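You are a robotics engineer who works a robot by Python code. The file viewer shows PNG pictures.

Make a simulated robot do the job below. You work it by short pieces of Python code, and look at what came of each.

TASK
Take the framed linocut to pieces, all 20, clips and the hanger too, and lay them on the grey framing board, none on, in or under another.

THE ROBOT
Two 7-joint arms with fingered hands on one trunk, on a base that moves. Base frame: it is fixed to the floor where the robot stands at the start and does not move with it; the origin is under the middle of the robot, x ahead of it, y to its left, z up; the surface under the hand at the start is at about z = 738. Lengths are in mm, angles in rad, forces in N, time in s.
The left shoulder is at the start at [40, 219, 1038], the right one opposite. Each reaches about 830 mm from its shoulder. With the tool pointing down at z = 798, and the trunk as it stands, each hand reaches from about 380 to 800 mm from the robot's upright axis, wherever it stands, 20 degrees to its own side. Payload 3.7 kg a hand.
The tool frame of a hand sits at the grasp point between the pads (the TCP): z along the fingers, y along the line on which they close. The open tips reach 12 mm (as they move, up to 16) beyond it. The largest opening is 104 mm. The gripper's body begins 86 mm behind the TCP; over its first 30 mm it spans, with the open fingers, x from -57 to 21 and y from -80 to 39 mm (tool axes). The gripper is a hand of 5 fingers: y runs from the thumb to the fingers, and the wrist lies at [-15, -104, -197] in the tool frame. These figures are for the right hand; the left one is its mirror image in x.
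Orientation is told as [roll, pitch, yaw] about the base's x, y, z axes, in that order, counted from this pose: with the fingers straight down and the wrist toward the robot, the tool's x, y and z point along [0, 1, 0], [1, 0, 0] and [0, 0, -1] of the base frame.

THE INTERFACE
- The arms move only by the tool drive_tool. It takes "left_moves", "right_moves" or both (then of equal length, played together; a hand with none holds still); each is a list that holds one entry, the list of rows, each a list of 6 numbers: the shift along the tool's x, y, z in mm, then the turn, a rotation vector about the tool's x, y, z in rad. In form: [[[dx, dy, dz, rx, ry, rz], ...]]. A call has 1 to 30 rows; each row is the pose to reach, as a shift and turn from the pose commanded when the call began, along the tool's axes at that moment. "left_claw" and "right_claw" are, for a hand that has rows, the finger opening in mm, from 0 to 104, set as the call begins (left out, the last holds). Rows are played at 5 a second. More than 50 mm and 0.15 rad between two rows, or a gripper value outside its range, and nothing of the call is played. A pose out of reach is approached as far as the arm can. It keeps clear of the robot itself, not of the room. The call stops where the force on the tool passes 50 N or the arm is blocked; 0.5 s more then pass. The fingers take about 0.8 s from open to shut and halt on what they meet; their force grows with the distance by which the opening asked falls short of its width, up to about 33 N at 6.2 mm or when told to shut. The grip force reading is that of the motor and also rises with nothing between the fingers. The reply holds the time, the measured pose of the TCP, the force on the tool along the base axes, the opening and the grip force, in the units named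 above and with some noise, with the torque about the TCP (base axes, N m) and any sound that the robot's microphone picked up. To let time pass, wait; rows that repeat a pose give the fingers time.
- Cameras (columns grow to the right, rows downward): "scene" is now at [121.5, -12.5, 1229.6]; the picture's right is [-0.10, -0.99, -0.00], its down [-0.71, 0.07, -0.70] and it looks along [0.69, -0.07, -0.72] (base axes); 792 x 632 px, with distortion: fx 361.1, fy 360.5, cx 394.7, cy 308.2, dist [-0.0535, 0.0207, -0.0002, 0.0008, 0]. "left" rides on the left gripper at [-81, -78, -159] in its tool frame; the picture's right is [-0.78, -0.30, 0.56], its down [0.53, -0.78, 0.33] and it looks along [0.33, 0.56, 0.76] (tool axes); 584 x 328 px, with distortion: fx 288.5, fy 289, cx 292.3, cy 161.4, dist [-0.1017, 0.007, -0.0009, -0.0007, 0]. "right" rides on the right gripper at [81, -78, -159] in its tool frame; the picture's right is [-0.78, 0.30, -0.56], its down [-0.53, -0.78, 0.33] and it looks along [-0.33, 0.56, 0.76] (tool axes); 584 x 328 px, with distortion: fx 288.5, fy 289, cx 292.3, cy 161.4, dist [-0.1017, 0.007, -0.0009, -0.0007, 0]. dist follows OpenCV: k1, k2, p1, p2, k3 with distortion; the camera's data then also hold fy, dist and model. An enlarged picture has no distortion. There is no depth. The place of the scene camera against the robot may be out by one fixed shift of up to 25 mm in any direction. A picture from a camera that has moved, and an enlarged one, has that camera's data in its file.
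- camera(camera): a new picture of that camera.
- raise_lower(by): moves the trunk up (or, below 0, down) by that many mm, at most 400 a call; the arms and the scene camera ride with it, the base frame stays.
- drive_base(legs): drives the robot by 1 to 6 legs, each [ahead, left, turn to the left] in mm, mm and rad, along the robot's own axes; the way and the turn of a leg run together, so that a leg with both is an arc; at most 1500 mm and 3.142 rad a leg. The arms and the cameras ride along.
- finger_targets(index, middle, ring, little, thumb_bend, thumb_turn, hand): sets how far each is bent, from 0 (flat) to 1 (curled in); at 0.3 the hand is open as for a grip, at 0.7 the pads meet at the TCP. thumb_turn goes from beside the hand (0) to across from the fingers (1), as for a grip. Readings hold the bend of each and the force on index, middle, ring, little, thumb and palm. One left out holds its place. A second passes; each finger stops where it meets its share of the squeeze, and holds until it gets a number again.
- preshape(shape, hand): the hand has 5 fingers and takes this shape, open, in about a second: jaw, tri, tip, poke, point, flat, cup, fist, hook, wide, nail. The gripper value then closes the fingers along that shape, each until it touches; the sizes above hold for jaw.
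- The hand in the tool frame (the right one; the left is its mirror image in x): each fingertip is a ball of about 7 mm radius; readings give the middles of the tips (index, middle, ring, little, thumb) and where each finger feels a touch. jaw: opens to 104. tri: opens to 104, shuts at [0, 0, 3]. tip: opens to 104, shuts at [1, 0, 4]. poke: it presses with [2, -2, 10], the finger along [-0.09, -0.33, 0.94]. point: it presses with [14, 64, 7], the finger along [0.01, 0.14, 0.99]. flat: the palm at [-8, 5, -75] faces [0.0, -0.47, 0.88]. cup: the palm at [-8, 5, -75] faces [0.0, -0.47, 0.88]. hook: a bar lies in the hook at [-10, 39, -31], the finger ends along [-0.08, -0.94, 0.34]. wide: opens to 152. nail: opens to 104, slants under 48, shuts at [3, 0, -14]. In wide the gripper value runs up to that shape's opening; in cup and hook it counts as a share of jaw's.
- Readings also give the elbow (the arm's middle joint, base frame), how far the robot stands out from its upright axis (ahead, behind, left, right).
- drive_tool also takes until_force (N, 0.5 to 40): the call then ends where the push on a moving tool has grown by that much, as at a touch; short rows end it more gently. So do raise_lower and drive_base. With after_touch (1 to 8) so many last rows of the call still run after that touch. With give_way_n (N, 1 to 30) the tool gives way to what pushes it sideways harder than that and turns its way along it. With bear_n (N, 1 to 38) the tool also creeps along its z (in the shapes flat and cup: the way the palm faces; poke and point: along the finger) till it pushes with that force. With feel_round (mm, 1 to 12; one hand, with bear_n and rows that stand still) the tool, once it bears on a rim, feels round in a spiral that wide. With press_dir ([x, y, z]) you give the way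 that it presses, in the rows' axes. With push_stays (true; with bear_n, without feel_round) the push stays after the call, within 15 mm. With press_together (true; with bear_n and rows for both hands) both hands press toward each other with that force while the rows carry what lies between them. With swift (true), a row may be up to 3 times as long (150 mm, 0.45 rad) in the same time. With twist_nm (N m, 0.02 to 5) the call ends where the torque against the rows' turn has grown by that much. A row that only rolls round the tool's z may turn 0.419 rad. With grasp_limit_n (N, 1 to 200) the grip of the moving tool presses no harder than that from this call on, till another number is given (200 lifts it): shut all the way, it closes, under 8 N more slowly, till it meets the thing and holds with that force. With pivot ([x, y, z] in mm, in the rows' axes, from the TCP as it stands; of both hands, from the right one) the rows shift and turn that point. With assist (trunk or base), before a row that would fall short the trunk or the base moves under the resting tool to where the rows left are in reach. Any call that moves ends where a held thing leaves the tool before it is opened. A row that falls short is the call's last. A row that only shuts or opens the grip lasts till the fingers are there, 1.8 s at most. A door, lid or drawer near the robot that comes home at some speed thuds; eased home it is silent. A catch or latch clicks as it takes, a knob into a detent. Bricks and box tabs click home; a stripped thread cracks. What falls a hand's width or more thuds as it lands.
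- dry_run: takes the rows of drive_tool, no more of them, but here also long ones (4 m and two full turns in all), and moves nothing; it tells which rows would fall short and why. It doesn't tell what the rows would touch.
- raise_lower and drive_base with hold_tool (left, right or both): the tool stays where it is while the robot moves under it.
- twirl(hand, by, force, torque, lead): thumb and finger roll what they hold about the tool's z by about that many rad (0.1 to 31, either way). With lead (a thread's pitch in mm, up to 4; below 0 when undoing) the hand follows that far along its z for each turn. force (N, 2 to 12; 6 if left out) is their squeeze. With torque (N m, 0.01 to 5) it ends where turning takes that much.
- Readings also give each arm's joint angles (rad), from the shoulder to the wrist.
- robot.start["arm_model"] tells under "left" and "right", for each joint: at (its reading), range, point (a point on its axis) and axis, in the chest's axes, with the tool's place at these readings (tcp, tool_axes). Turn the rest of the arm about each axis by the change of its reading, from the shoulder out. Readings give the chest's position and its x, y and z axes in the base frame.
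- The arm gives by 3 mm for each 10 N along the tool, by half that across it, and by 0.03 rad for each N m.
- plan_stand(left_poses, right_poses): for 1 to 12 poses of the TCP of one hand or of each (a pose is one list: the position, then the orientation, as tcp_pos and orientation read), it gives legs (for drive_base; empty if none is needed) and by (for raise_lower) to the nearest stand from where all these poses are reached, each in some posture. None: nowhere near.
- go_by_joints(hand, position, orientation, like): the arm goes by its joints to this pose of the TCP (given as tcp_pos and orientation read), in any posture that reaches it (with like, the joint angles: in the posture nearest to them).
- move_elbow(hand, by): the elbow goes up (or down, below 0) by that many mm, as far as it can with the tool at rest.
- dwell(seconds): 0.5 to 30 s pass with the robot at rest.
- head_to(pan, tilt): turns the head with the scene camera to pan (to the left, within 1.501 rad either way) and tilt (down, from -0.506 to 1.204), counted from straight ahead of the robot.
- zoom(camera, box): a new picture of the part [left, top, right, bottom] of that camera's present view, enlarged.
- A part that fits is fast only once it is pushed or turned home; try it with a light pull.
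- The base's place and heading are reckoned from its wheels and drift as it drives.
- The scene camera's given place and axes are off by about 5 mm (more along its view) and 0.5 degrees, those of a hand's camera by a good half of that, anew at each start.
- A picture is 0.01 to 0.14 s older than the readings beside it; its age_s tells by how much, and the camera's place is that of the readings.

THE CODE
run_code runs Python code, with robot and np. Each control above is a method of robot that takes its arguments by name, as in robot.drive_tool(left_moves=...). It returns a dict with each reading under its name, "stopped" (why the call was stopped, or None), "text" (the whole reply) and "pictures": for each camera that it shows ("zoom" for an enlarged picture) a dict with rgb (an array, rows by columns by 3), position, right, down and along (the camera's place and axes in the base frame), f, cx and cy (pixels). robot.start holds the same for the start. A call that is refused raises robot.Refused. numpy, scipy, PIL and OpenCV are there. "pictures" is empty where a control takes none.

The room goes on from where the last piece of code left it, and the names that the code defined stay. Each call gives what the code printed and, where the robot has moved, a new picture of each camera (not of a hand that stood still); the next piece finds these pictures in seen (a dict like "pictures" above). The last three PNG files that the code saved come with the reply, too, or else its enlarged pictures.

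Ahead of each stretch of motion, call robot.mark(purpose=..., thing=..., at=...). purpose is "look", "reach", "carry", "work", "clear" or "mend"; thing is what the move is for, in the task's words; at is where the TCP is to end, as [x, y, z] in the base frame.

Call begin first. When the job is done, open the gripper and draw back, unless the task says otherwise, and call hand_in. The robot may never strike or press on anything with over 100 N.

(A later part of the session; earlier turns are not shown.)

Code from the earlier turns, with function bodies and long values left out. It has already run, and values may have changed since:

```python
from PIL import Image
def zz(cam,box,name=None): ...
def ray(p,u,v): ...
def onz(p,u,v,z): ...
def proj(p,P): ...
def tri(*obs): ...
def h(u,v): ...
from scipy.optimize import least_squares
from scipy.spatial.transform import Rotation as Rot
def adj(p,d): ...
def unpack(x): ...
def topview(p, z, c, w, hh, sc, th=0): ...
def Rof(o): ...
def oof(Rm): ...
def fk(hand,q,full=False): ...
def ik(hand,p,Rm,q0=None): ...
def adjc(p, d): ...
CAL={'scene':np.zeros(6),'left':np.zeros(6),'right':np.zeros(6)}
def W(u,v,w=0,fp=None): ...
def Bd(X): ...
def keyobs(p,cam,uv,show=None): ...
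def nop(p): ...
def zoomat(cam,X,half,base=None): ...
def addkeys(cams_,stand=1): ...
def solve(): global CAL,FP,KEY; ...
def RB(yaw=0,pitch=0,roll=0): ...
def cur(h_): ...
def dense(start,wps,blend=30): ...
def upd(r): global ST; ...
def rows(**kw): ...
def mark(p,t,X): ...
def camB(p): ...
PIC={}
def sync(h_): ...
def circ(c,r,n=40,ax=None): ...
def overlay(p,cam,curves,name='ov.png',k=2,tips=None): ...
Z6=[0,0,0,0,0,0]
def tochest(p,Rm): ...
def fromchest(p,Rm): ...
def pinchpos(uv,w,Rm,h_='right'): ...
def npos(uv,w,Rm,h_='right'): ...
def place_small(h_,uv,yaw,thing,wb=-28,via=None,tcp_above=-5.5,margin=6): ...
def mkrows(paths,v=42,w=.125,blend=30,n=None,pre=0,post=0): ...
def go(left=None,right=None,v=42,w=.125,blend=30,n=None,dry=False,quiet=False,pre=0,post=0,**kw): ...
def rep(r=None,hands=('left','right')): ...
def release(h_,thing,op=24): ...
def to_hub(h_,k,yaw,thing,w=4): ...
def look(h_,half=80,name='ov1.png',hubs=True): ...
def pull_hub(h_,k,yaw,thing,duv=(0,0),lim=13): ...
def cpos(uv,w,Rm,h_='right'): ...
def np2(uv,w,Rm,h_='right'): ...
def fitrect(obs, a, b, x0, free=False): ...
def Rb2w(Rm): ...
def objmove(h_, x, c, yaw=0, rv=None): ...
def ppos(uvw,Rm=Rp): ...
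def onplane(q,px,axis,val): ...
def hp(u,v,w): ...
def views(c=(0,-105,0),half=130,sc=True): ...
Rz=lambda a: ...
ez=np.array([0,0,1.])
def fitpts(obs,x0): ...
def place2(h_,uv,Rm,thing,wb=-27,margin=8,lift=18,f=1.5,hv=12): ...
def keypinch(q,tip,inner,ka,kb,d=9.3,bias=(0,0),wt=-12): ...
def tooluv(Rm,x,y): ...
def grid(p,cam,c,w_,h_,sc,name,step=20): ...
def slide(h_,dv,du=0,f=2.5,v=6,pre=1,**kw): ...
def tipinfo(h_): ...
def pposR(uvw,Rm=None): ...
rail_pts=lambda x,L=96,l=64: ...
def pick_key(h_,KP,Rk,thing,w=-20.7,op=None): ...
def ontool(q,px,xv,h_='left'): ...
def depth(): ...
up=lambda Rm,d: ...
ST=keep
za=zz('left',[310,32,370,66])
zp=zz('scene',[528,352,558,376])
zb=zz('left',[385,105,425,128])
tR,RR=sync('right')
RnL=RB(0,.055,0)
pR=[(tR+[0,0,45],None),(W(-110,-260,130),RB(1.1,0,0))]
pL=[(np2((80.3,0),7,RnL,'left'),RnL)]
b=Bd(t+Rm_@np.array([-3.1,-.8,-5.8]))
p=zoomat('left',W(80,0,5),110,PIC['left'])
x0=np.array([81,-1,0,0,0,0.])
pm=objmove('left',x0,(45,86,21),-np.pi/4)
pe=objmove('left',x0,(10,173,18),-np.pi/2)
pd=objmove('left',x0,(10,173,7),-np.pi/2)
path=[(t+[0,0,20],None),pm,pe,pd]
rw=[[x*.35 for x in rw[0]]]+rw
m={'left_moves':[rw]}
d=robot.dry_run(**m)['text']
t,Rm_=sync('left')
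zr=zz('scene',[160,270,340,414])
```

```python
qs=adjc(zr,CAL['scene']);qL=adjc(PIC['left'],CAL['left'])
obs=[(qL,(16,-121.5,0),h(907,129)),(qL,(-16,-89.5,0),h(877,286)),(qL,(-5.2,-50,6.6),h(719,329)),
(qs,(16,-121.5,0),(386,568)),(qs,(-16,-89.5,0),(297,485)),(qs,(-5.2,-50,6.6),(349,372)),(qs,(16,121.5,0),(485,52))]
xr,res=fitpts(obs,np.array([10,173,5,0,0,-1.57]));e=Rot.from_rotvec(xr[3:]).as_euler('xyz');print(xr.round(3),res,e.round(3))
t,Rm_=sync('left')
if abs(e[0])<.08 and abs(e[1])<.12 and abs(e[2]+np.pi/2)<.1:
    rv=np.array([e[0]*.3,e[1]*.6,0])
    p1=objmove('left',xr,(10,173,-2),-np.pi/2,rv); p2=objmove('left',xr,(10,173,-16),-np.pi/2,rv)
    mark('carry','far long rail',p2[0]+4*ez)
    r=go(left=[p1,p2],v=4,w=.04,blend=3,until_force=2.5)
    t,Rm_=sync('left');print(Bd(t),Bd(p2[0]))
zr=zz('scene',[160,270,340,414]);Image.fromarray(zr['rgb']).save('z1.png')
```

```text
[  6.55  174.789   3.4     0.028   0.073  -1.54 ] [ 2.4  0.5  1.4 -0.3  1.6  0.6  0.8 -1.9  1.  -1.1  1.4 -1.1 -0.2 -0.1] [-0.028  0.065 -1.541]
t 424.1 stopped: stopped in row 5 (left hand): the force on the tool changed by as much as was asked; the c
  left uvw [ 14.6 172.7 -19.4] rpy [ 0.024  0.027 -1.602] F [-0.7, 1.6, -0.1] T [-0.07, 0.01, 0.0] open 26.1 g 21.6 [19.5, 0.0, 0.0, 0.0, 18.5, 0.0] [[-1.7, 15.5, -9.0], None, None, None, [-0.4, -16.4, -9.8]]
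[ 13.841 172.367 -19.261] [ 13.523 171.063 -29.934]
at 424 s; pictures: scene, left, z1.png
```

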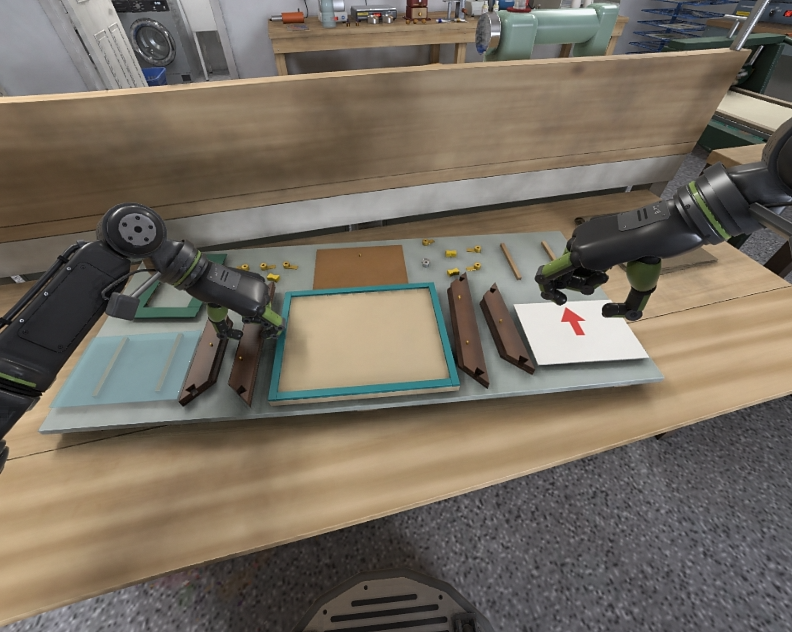

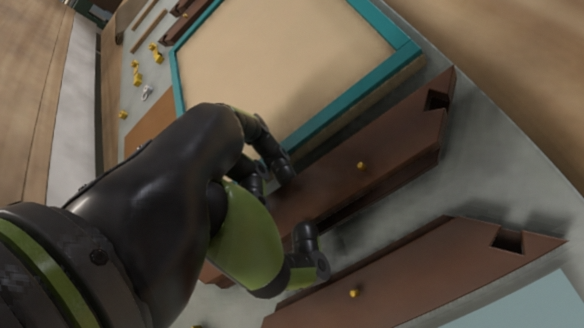

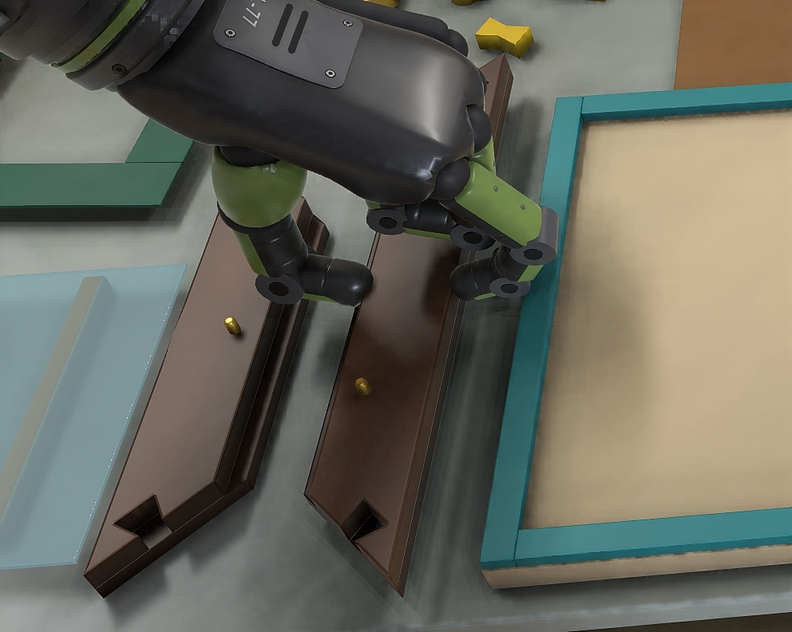

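```python
t,Rm_=sync('left')
zs=zz('scene',[205,305,295,365]);Image.fromarray(zs['rgb']).save('z1.png')
p=zoomat('left',t+[0,0,10],130,PIC['left']); overlay(p,'left',[],'ov1.png')
qs=adjc(zr,CAL['scene'])
for n,px,xv in[('dip',(508,288),-10),('thumb',(280,289),-9)]:
    a=ontool(qs,px,xv); print(n,a.round(1),Bd(t+Rm_@a).round(1))
print([Bd(t+Rm_@np.array(f)).round(1) for f in ST['left_fingertips']])
qL=adjc(PIC['left'],CAL['left'])
obs=[(qL,(16,-121.5,0),(453.5,65)),(qL,(-16,-89.5,0),(438.5,143)),(qL,(-5.2,-50,6.6),(359.5,164.5)),
(qs,(16,-121.5,0),(393,574)),(qs,(-16,-89.5,0),(311,490)),(qs,(-5.2,-50,6.6),(360,382)),(qs,(16,121.5,0),(503,54))]
xr,res=fitpts(obs,np.array([10,173,-5,0,0,-1.57]));e=Rot.from_rotvec(xr[3:]).as_euler('xyz');print(xr.round(3),res,e.round(3))
print('short rail',[onplane(qs,px,2,-12).round(1) for px in[(84,573),(215,484),(305,197)]],'pin',onplane(qs,(231,320),2,-5.4).round(1),'glass',[onplane(qs,px,2,-16.2).round(1) for px in[(78,564),(187,263)]])
```

```text
dip [-10.   34.8 -14.2] [  2.4 137.5  -6.2]
thumb [ -9.  -45.4 -16.9] [  5.8 217.6  -1.4]
[array([  9.5, 152. ,  -6.8]), array([ 21.6, 172.4,  39.7]), array([ 36.7, 174.2,  47. ]), array([ 49.1, 175.6,  52.3]), array([ 10.4, 194.4,  -2.8])]
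[ 10.871 173.486  -6.002   0.013   0.012  -1.574] [ 0.8  0.2  0.3 -0.5  1.   0.5 -0.  -0.7 -0.   0.4  1.4 -1.4 -0.2 -0. ] [ 0.     0.016 -1.574]
short rail [array([-98.2, 257.7, -12. ]), array([-68.5, 225. , -12. ]), array([ 61.7, 224.6, -12. ])] pin [ -3.7 233.8  -5.4] glass [array([-92.1, 263.2, -16.2]), array([ 35.3, 263.7, -16.2])]
at 424 s; pictures: z1.png, ov1.png
```

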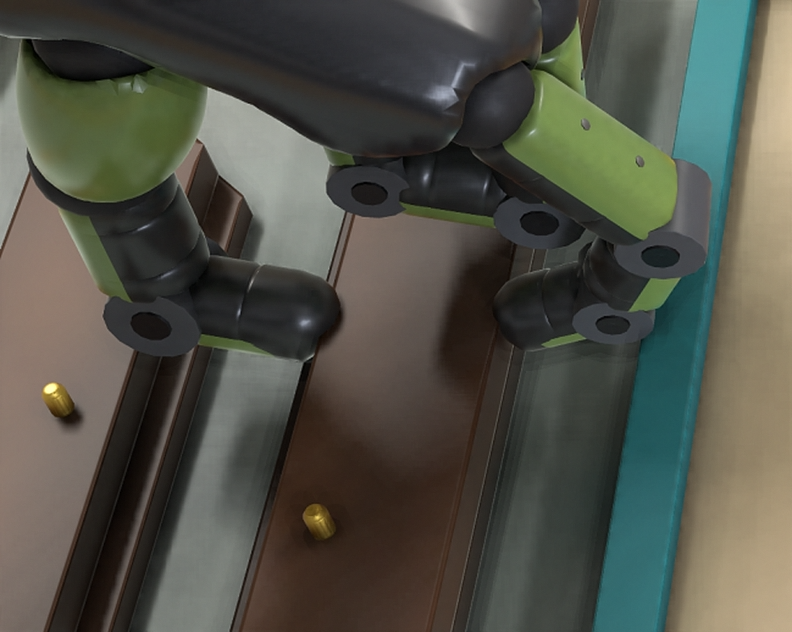

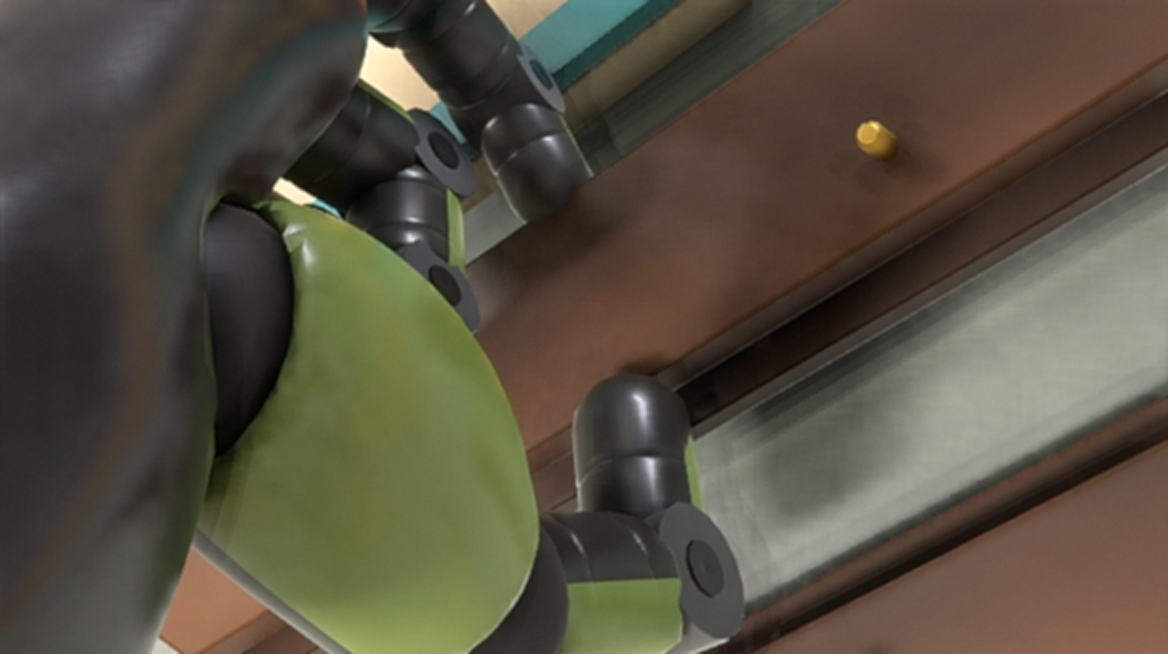

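```python
rv=np.array([0,.09,0])
p1=objmove('left',xr,(12,181,-5.5),-np.pi/2,rv); p2=objmove('left',xr,(12,181.5,-13.5),-np.pi/2,rv)
mark('carry','far long rail',p2[0]+3*ez)
r=go(left=[p1,p2],v=3,w=.03,blend=2,until_force=3.2)
t,Rm_=sync('left');print(Bd(t),Bd(p2[0]))
zs=zz('scene',[205,305,295,365]);Image.fromarray(zs['rgb']).save('z2.png')
zr=zz('scene',[160,270,340,414]);Image.fromarray(zr['rgb']).save('z1.png')
```

```text
t 426.1 stopped: stopped in row 6 (left hand): the force on the tool changed by as much as was asked; the c
  left uvw [ 14.9 180.3 -26.5] rpy [ 0.02   0.097 -1.593] F [-0.8, 0.7, 0.9] T [-0.02, 0.0, -0.01] open 26.0 g 21.8 [20.2, 0.0, 0.0, 0.1, 18.8, 0.0] [[-0.9, 15.3, -8.5], None, None, None, [-2.1, -16.7, -9.8]]
[ 14.555 180.674 -26.372] [ 14.968 181.376 -26.807]
at 426 s; pictures: scene, left, z2.png, z1.png
```

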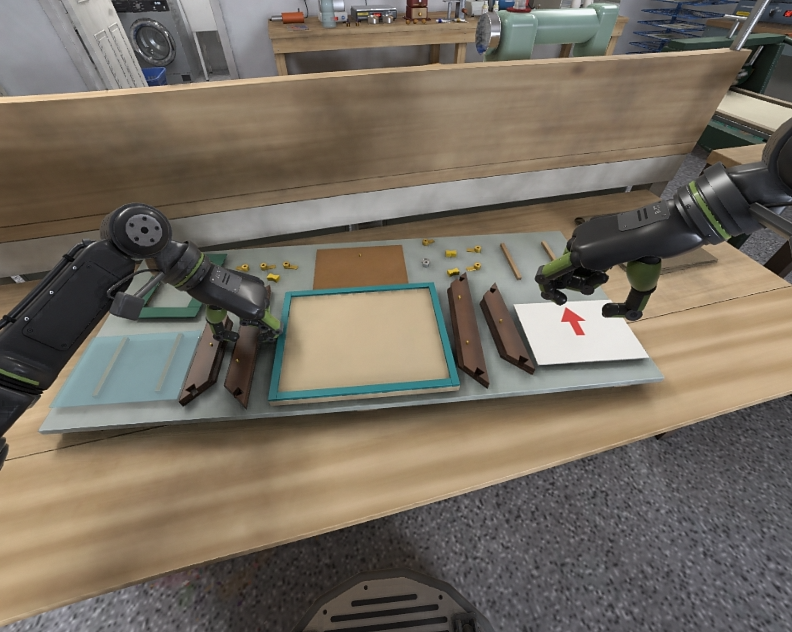

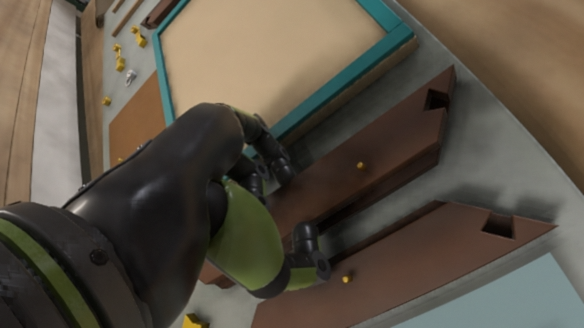

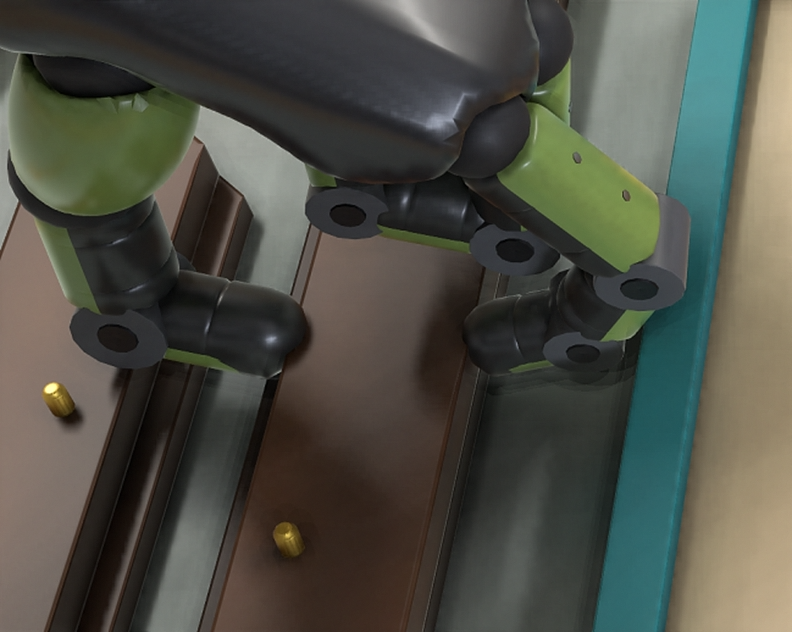

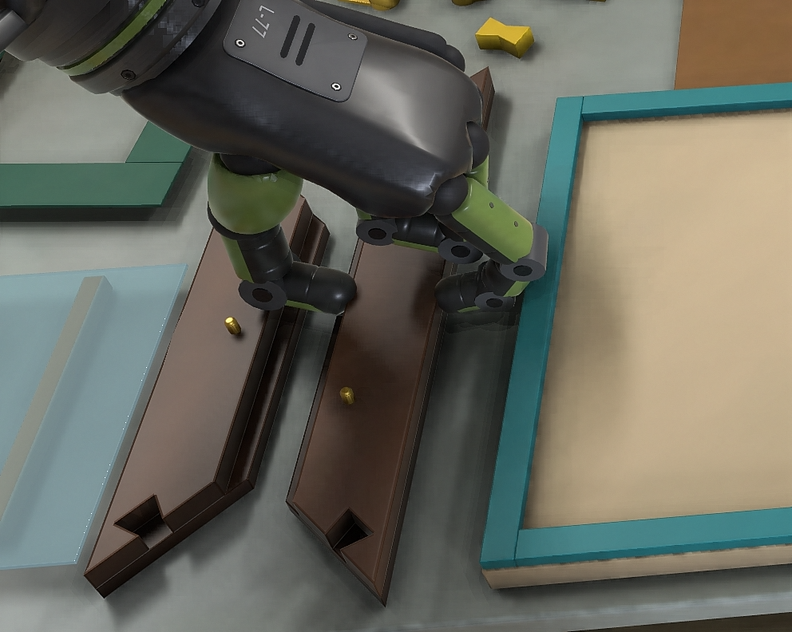

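```python
t,Rm_=sync('left'); mark('clear','far long rail',t+[0,0,45])
r=rows(left_moves=[[up(Rm_,d) for d in(0.5,2,5,14,32,45)]],left_claw=34)
sync('left')
zr=zz('scene',[160,270,340,414]);Image.fromarray(zr['rgb']).save('z1.png')
z2=zz('scene',[345,243,375,267]);Image.fromarray(z2['rgb']).save('z2.png')
z3=zz('scene',[410,250,440,274]);Image.fromarray(z3['rgb']).save('z3.png')
```

```text
t 428.2 stopped: 
  left uvw [ 15.5 180.5  18. ] rpy [ 0.021  0.099 -1.593] F [0.0, 0.0, -0.5] T [0.0, -0.02, 0.01] open 34.1 g 0.1 [0.0, 0.1, 0.0, 0.1, 0.1, 0.0]
at 428 s; pictures: scene, left, z1.png, z2.png, z3.png
```

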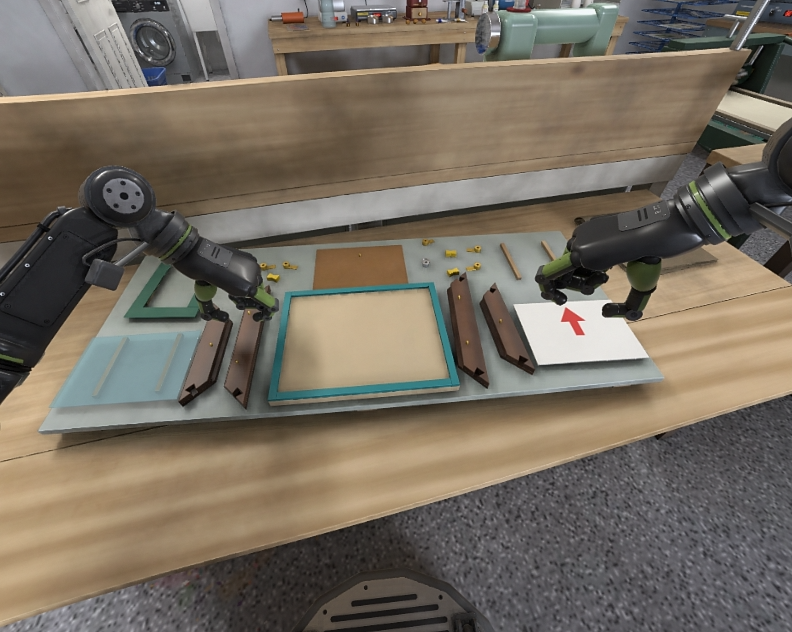

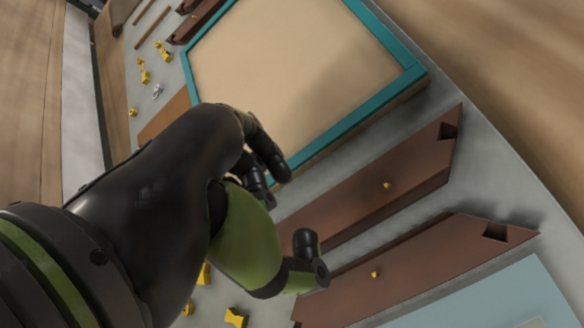

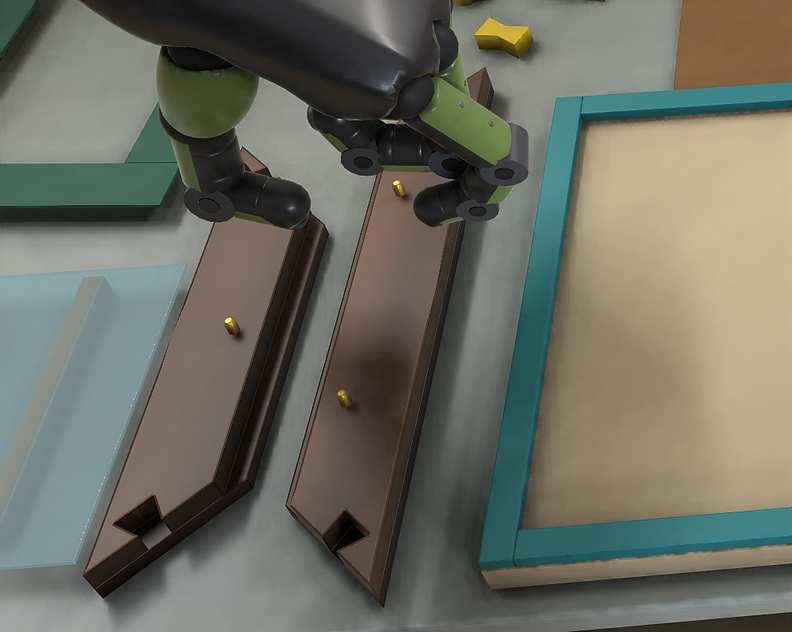

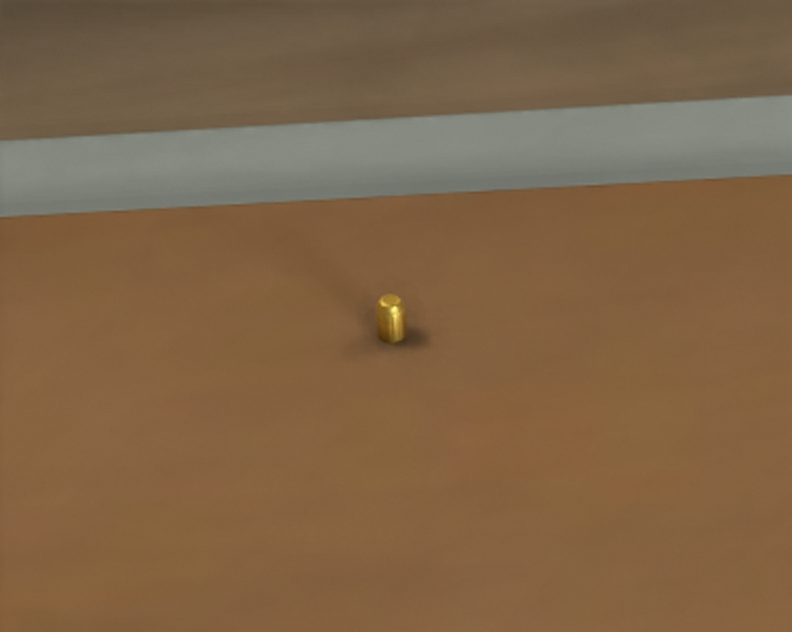

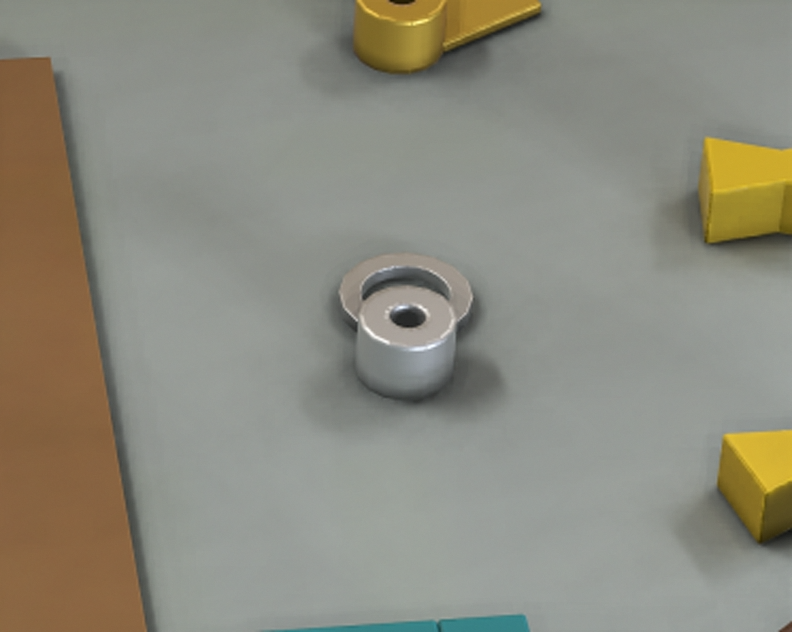

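```python
def thick(q,top,bot,wb):
    B=onplane(q,bot,2,wb)
    f=lambda th: proj(q,W(B[0],B[1],wb+th[0]))[0]-np.array(top)
    s=least_squares(f,[2.]); return round(s.x[0],2),np.round(s.fun,1)
sx=zb['rgb'].shape[1]/1168; sy=zb['rgb'].shape[0]/672
print('backing',thick(adjc(zb,CAL['left']),(783*sx,410*sy),(801*sx,450*sy),-27))
print('mat',thick(adjc(za,CAL['left']),h(741,404),h(750,433),-18.5))
print('print',thick(adjc(zp,CAL['scene']),(318,333),(315,345),-18.5))
print('rail',thick(adjc(zp,CAL['scene']),(253,428),(213,512),-27),'lower layer',thick(adjc(zp,CAL['scene']),(229,478),(213,512),-27))
sync('right')
ims=[]
for box in([630,346,654,365],[527,355,551,374],[505,294,529,313],[596,290,620,309]):
    ims.append(zz('scene',box)['rgb'])
Image.fromarray(np.vstack([np.hstack(ims[2:]),np.hstack(ims[1::-1])])).save('z1.png')
z2=zz('right',[215,220,275,254]);Image.fromarray(z2['rgb']).resize((1168,662),Image.BICUBIC).save('z2.png')
z3=zz('scene',[300,236,420,300]);Image.fromarray(z3['rgb']).save('z3.png')
```

```text
backing (np.float64(2.5), array([-1. ,  0.5]))
mat (np.float64(1.62), array([-3.1,  1.9]))
print (np.float64(1.87), array([2.4, 1.2]))
rail (np.float64(14.67), array([1.2, 0.6])) lower layer (np.float64(5.99), array([0.7, 0.3]))
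at 428 s; pictures: z1.png, z2.png, z3.png
```

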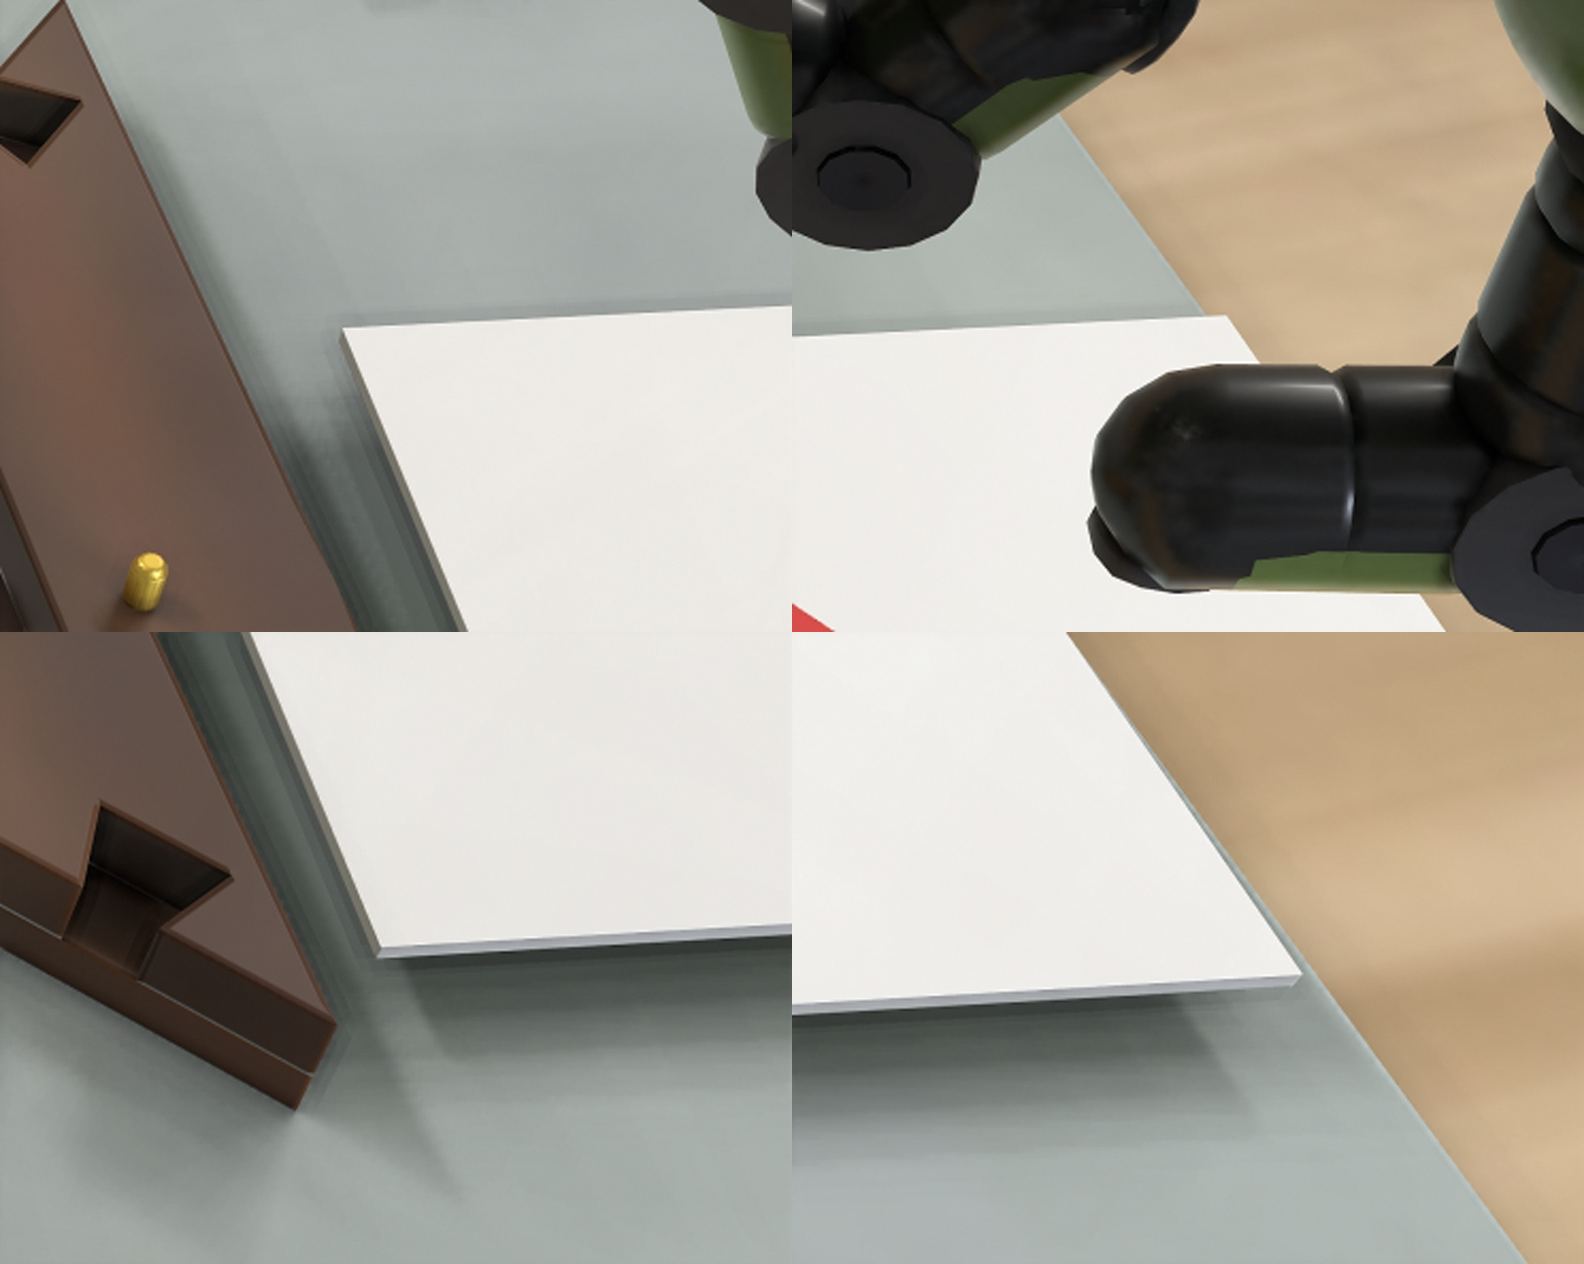

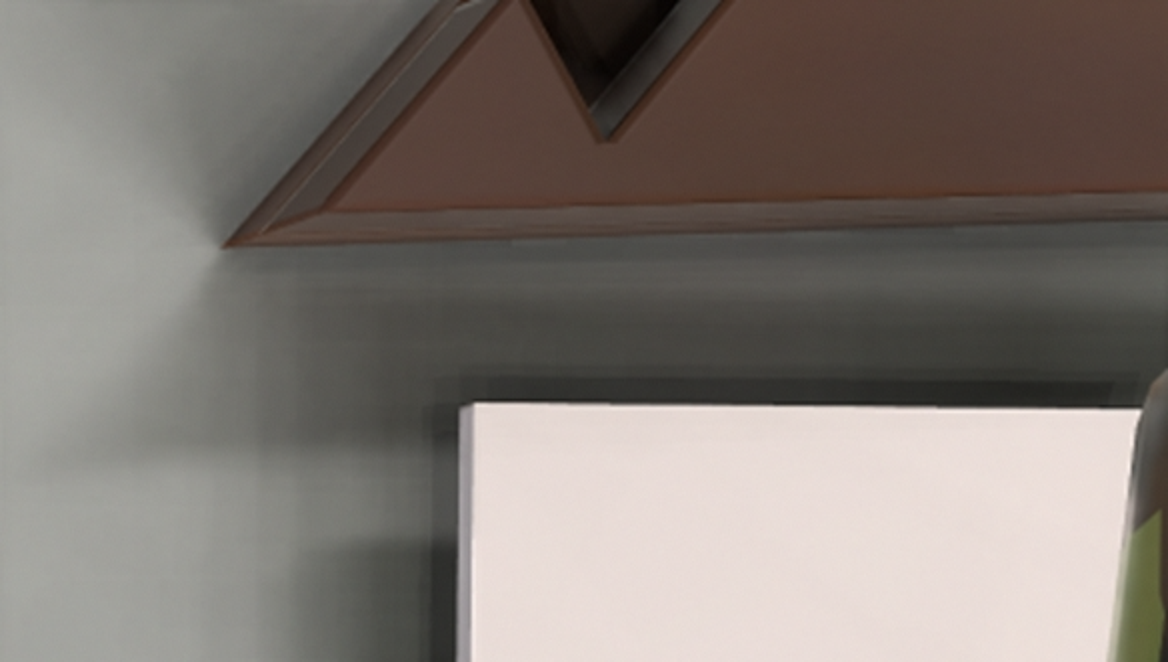

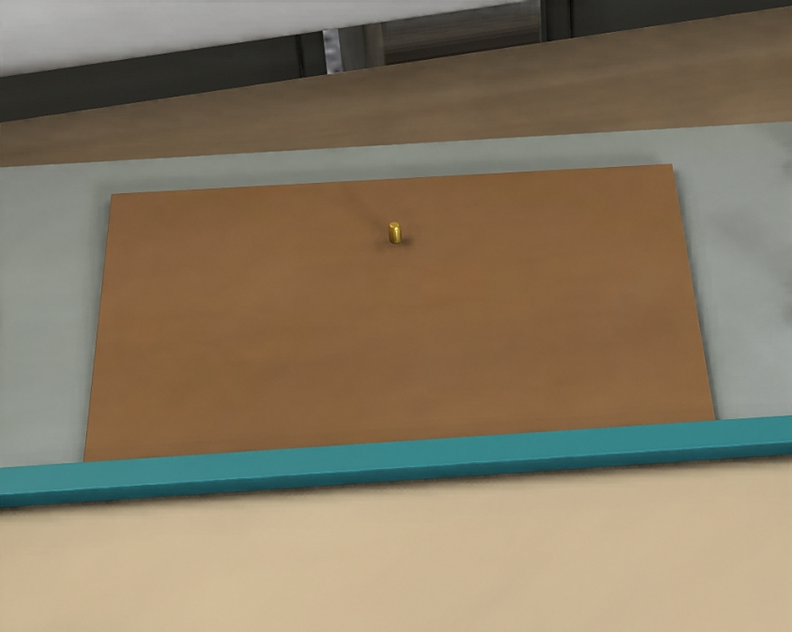

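```python
tL,RL=sync('left');tR,RR=sync('right')
pL=[(tL+[0,0,35],None),(W(-160,290,160),RB(-1.1,0,0))]; pR=[(W(-160,-290,160),RB(1.1,0,0))]
d=go(left=pL,right=pR,blend=25,dry=True); print(d[:200])
if d.startswith('every row'):
    mark('clear','framing board',pL[-1][0])
    r=go(left=pL,right=pR,v=38,blend=25,left_claw=104,right_claw=104)
ps=robot.camera(camera='scene')['pictures']['scene']
zA=zz('scene',[30,225,370,445]);Image.fromarray(zA['rgb']).resize((1584,1264),Image.BICUBIC).save('z1.png')
zB=zz('scene',[350,205,690,425]);Image.fromarray(zB['rgb']).resize((1584,1264),Image.BICUBIC).save('z2.png')
_=grid(ps,'scene',(70,0,-20),960,440,1.6,'top.png',step=40)
```

```text
every row is in reach
left fingertips at the last pose, as now bent (base frame): [[391.0, 51.0, 971.0], [386.0, 81.0, 1005.0], [398.0, 92.0, 1016.0], [406.0, 98.0, 1021.0], [365.0, 93.0, 972.0]]
righ
t 431.2 stopped: 
  left uvw [-160.9  291.7  159.2] rpy [ 0.003 -0.001 -1.107] F [0.3, -0.1, 0.3] T [0.02, 0.03, -0.02] open 103.9 g 0.1 [0.0, 0.1, 0.0, 0.1, 0.0, 0.0] 
  right uvw [-158.4 -289.7  159. ] rpy [-0.007 -0.002  1.098] F [1.0, -0.9, 0.0] T [0.03, 0.0, 0.02] open 100.1 g 0.1 [0.0, 0.0, 0.0, 0.0, 0.1, 0.0]
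at 431 s; pictures: scene, right, left, z1.png, z2.png, top.png
```

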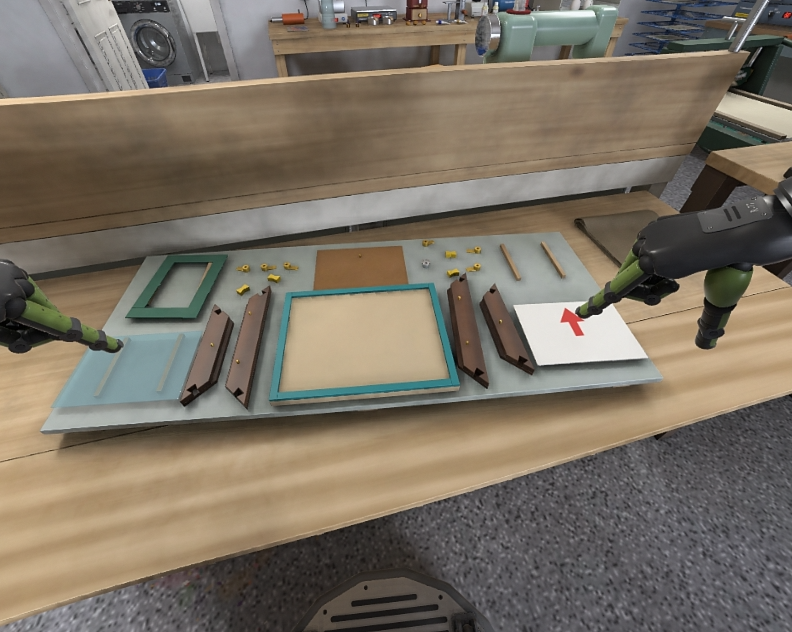

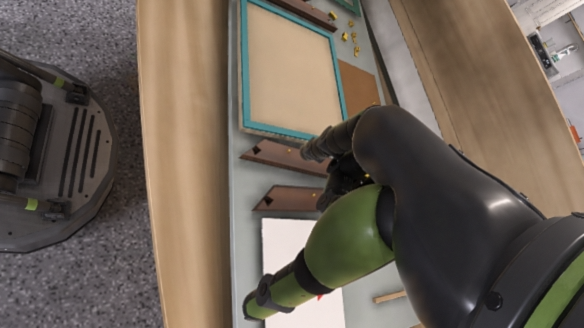

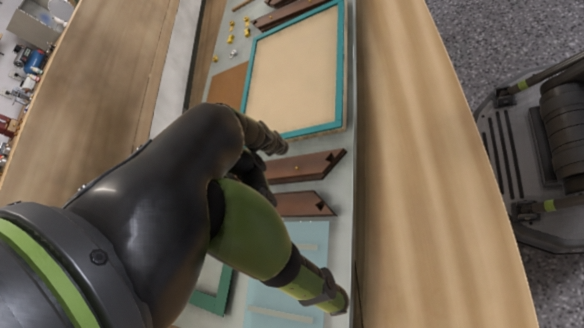

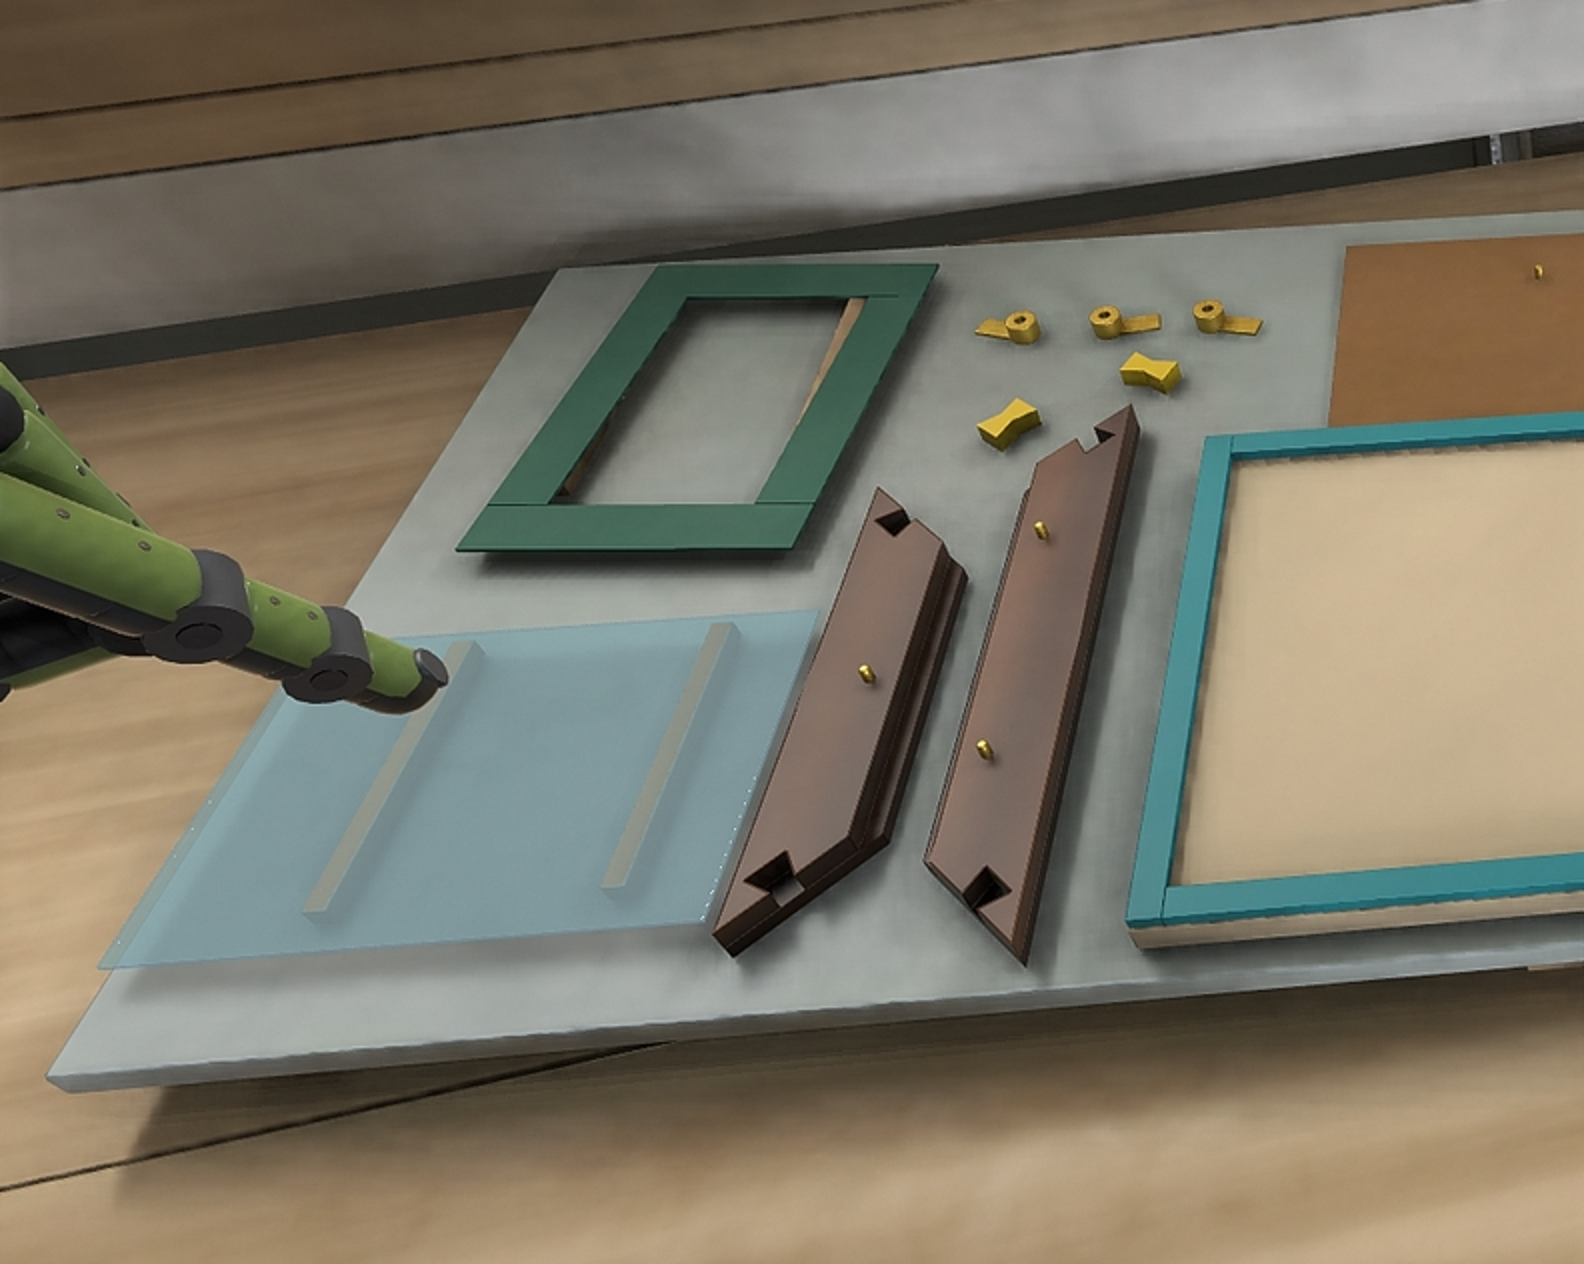

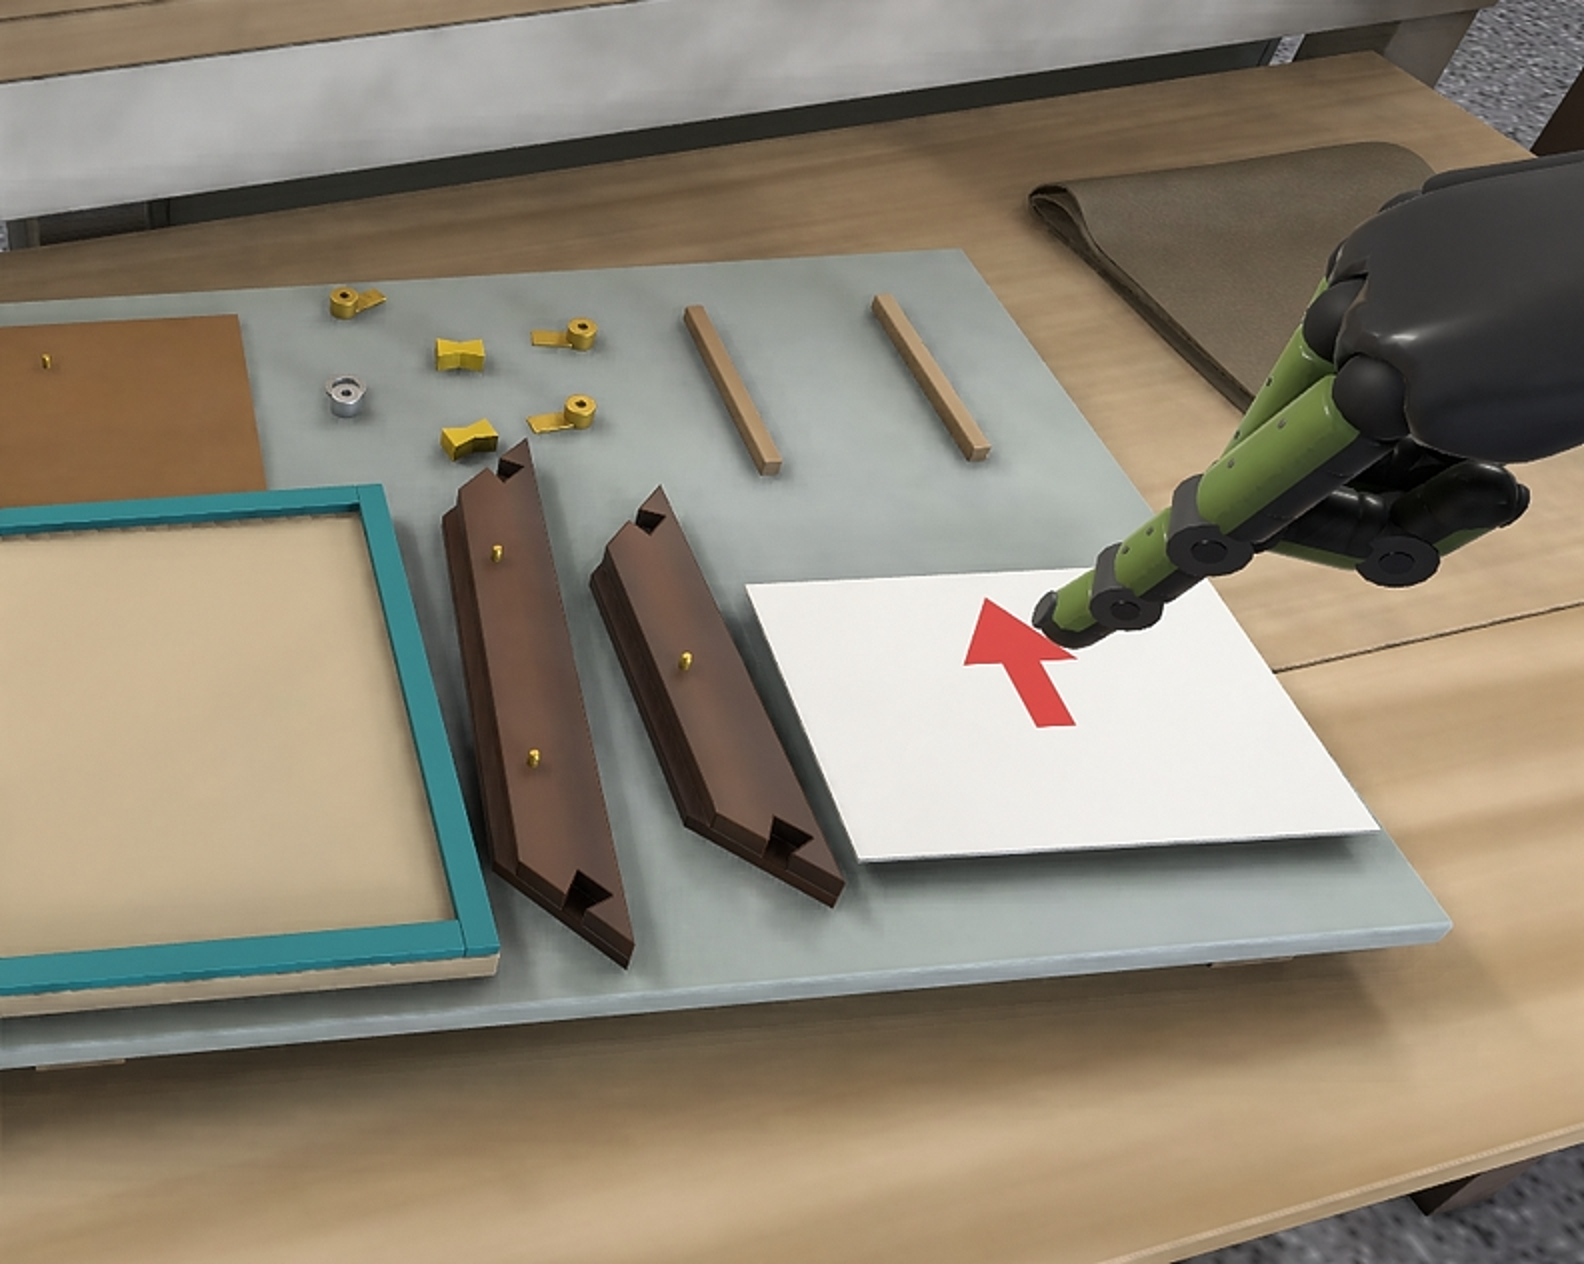

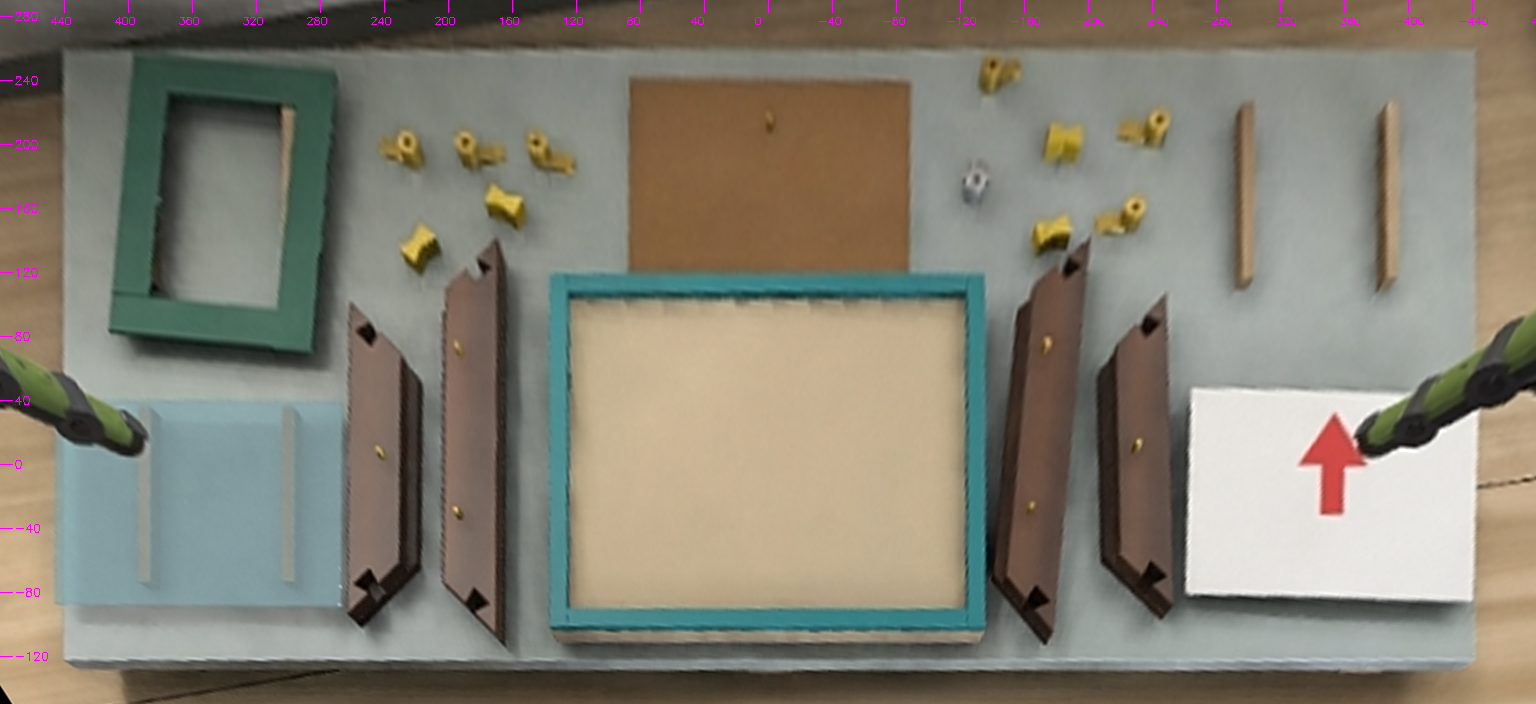

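```python
sync('left');sync('right')
a=zoomat('right',W(-70,-137,-22),35,PIC['right']); overlay(a,'right',[np.array([W(-110,-133,-27),W(-20,-133,-27)])],'ov1.png')
b=zoomat('left',W(-75,260,-14),35,PIC['left']); overlay(b,'left',[],'ov2.png')
c=zz('scene',[552,305,594,339]);Image.fromarray(c['rgb']).save('z1.png')
```

```text
at 431 s; pictures: ov1.png, ov2.png, z1.png
```

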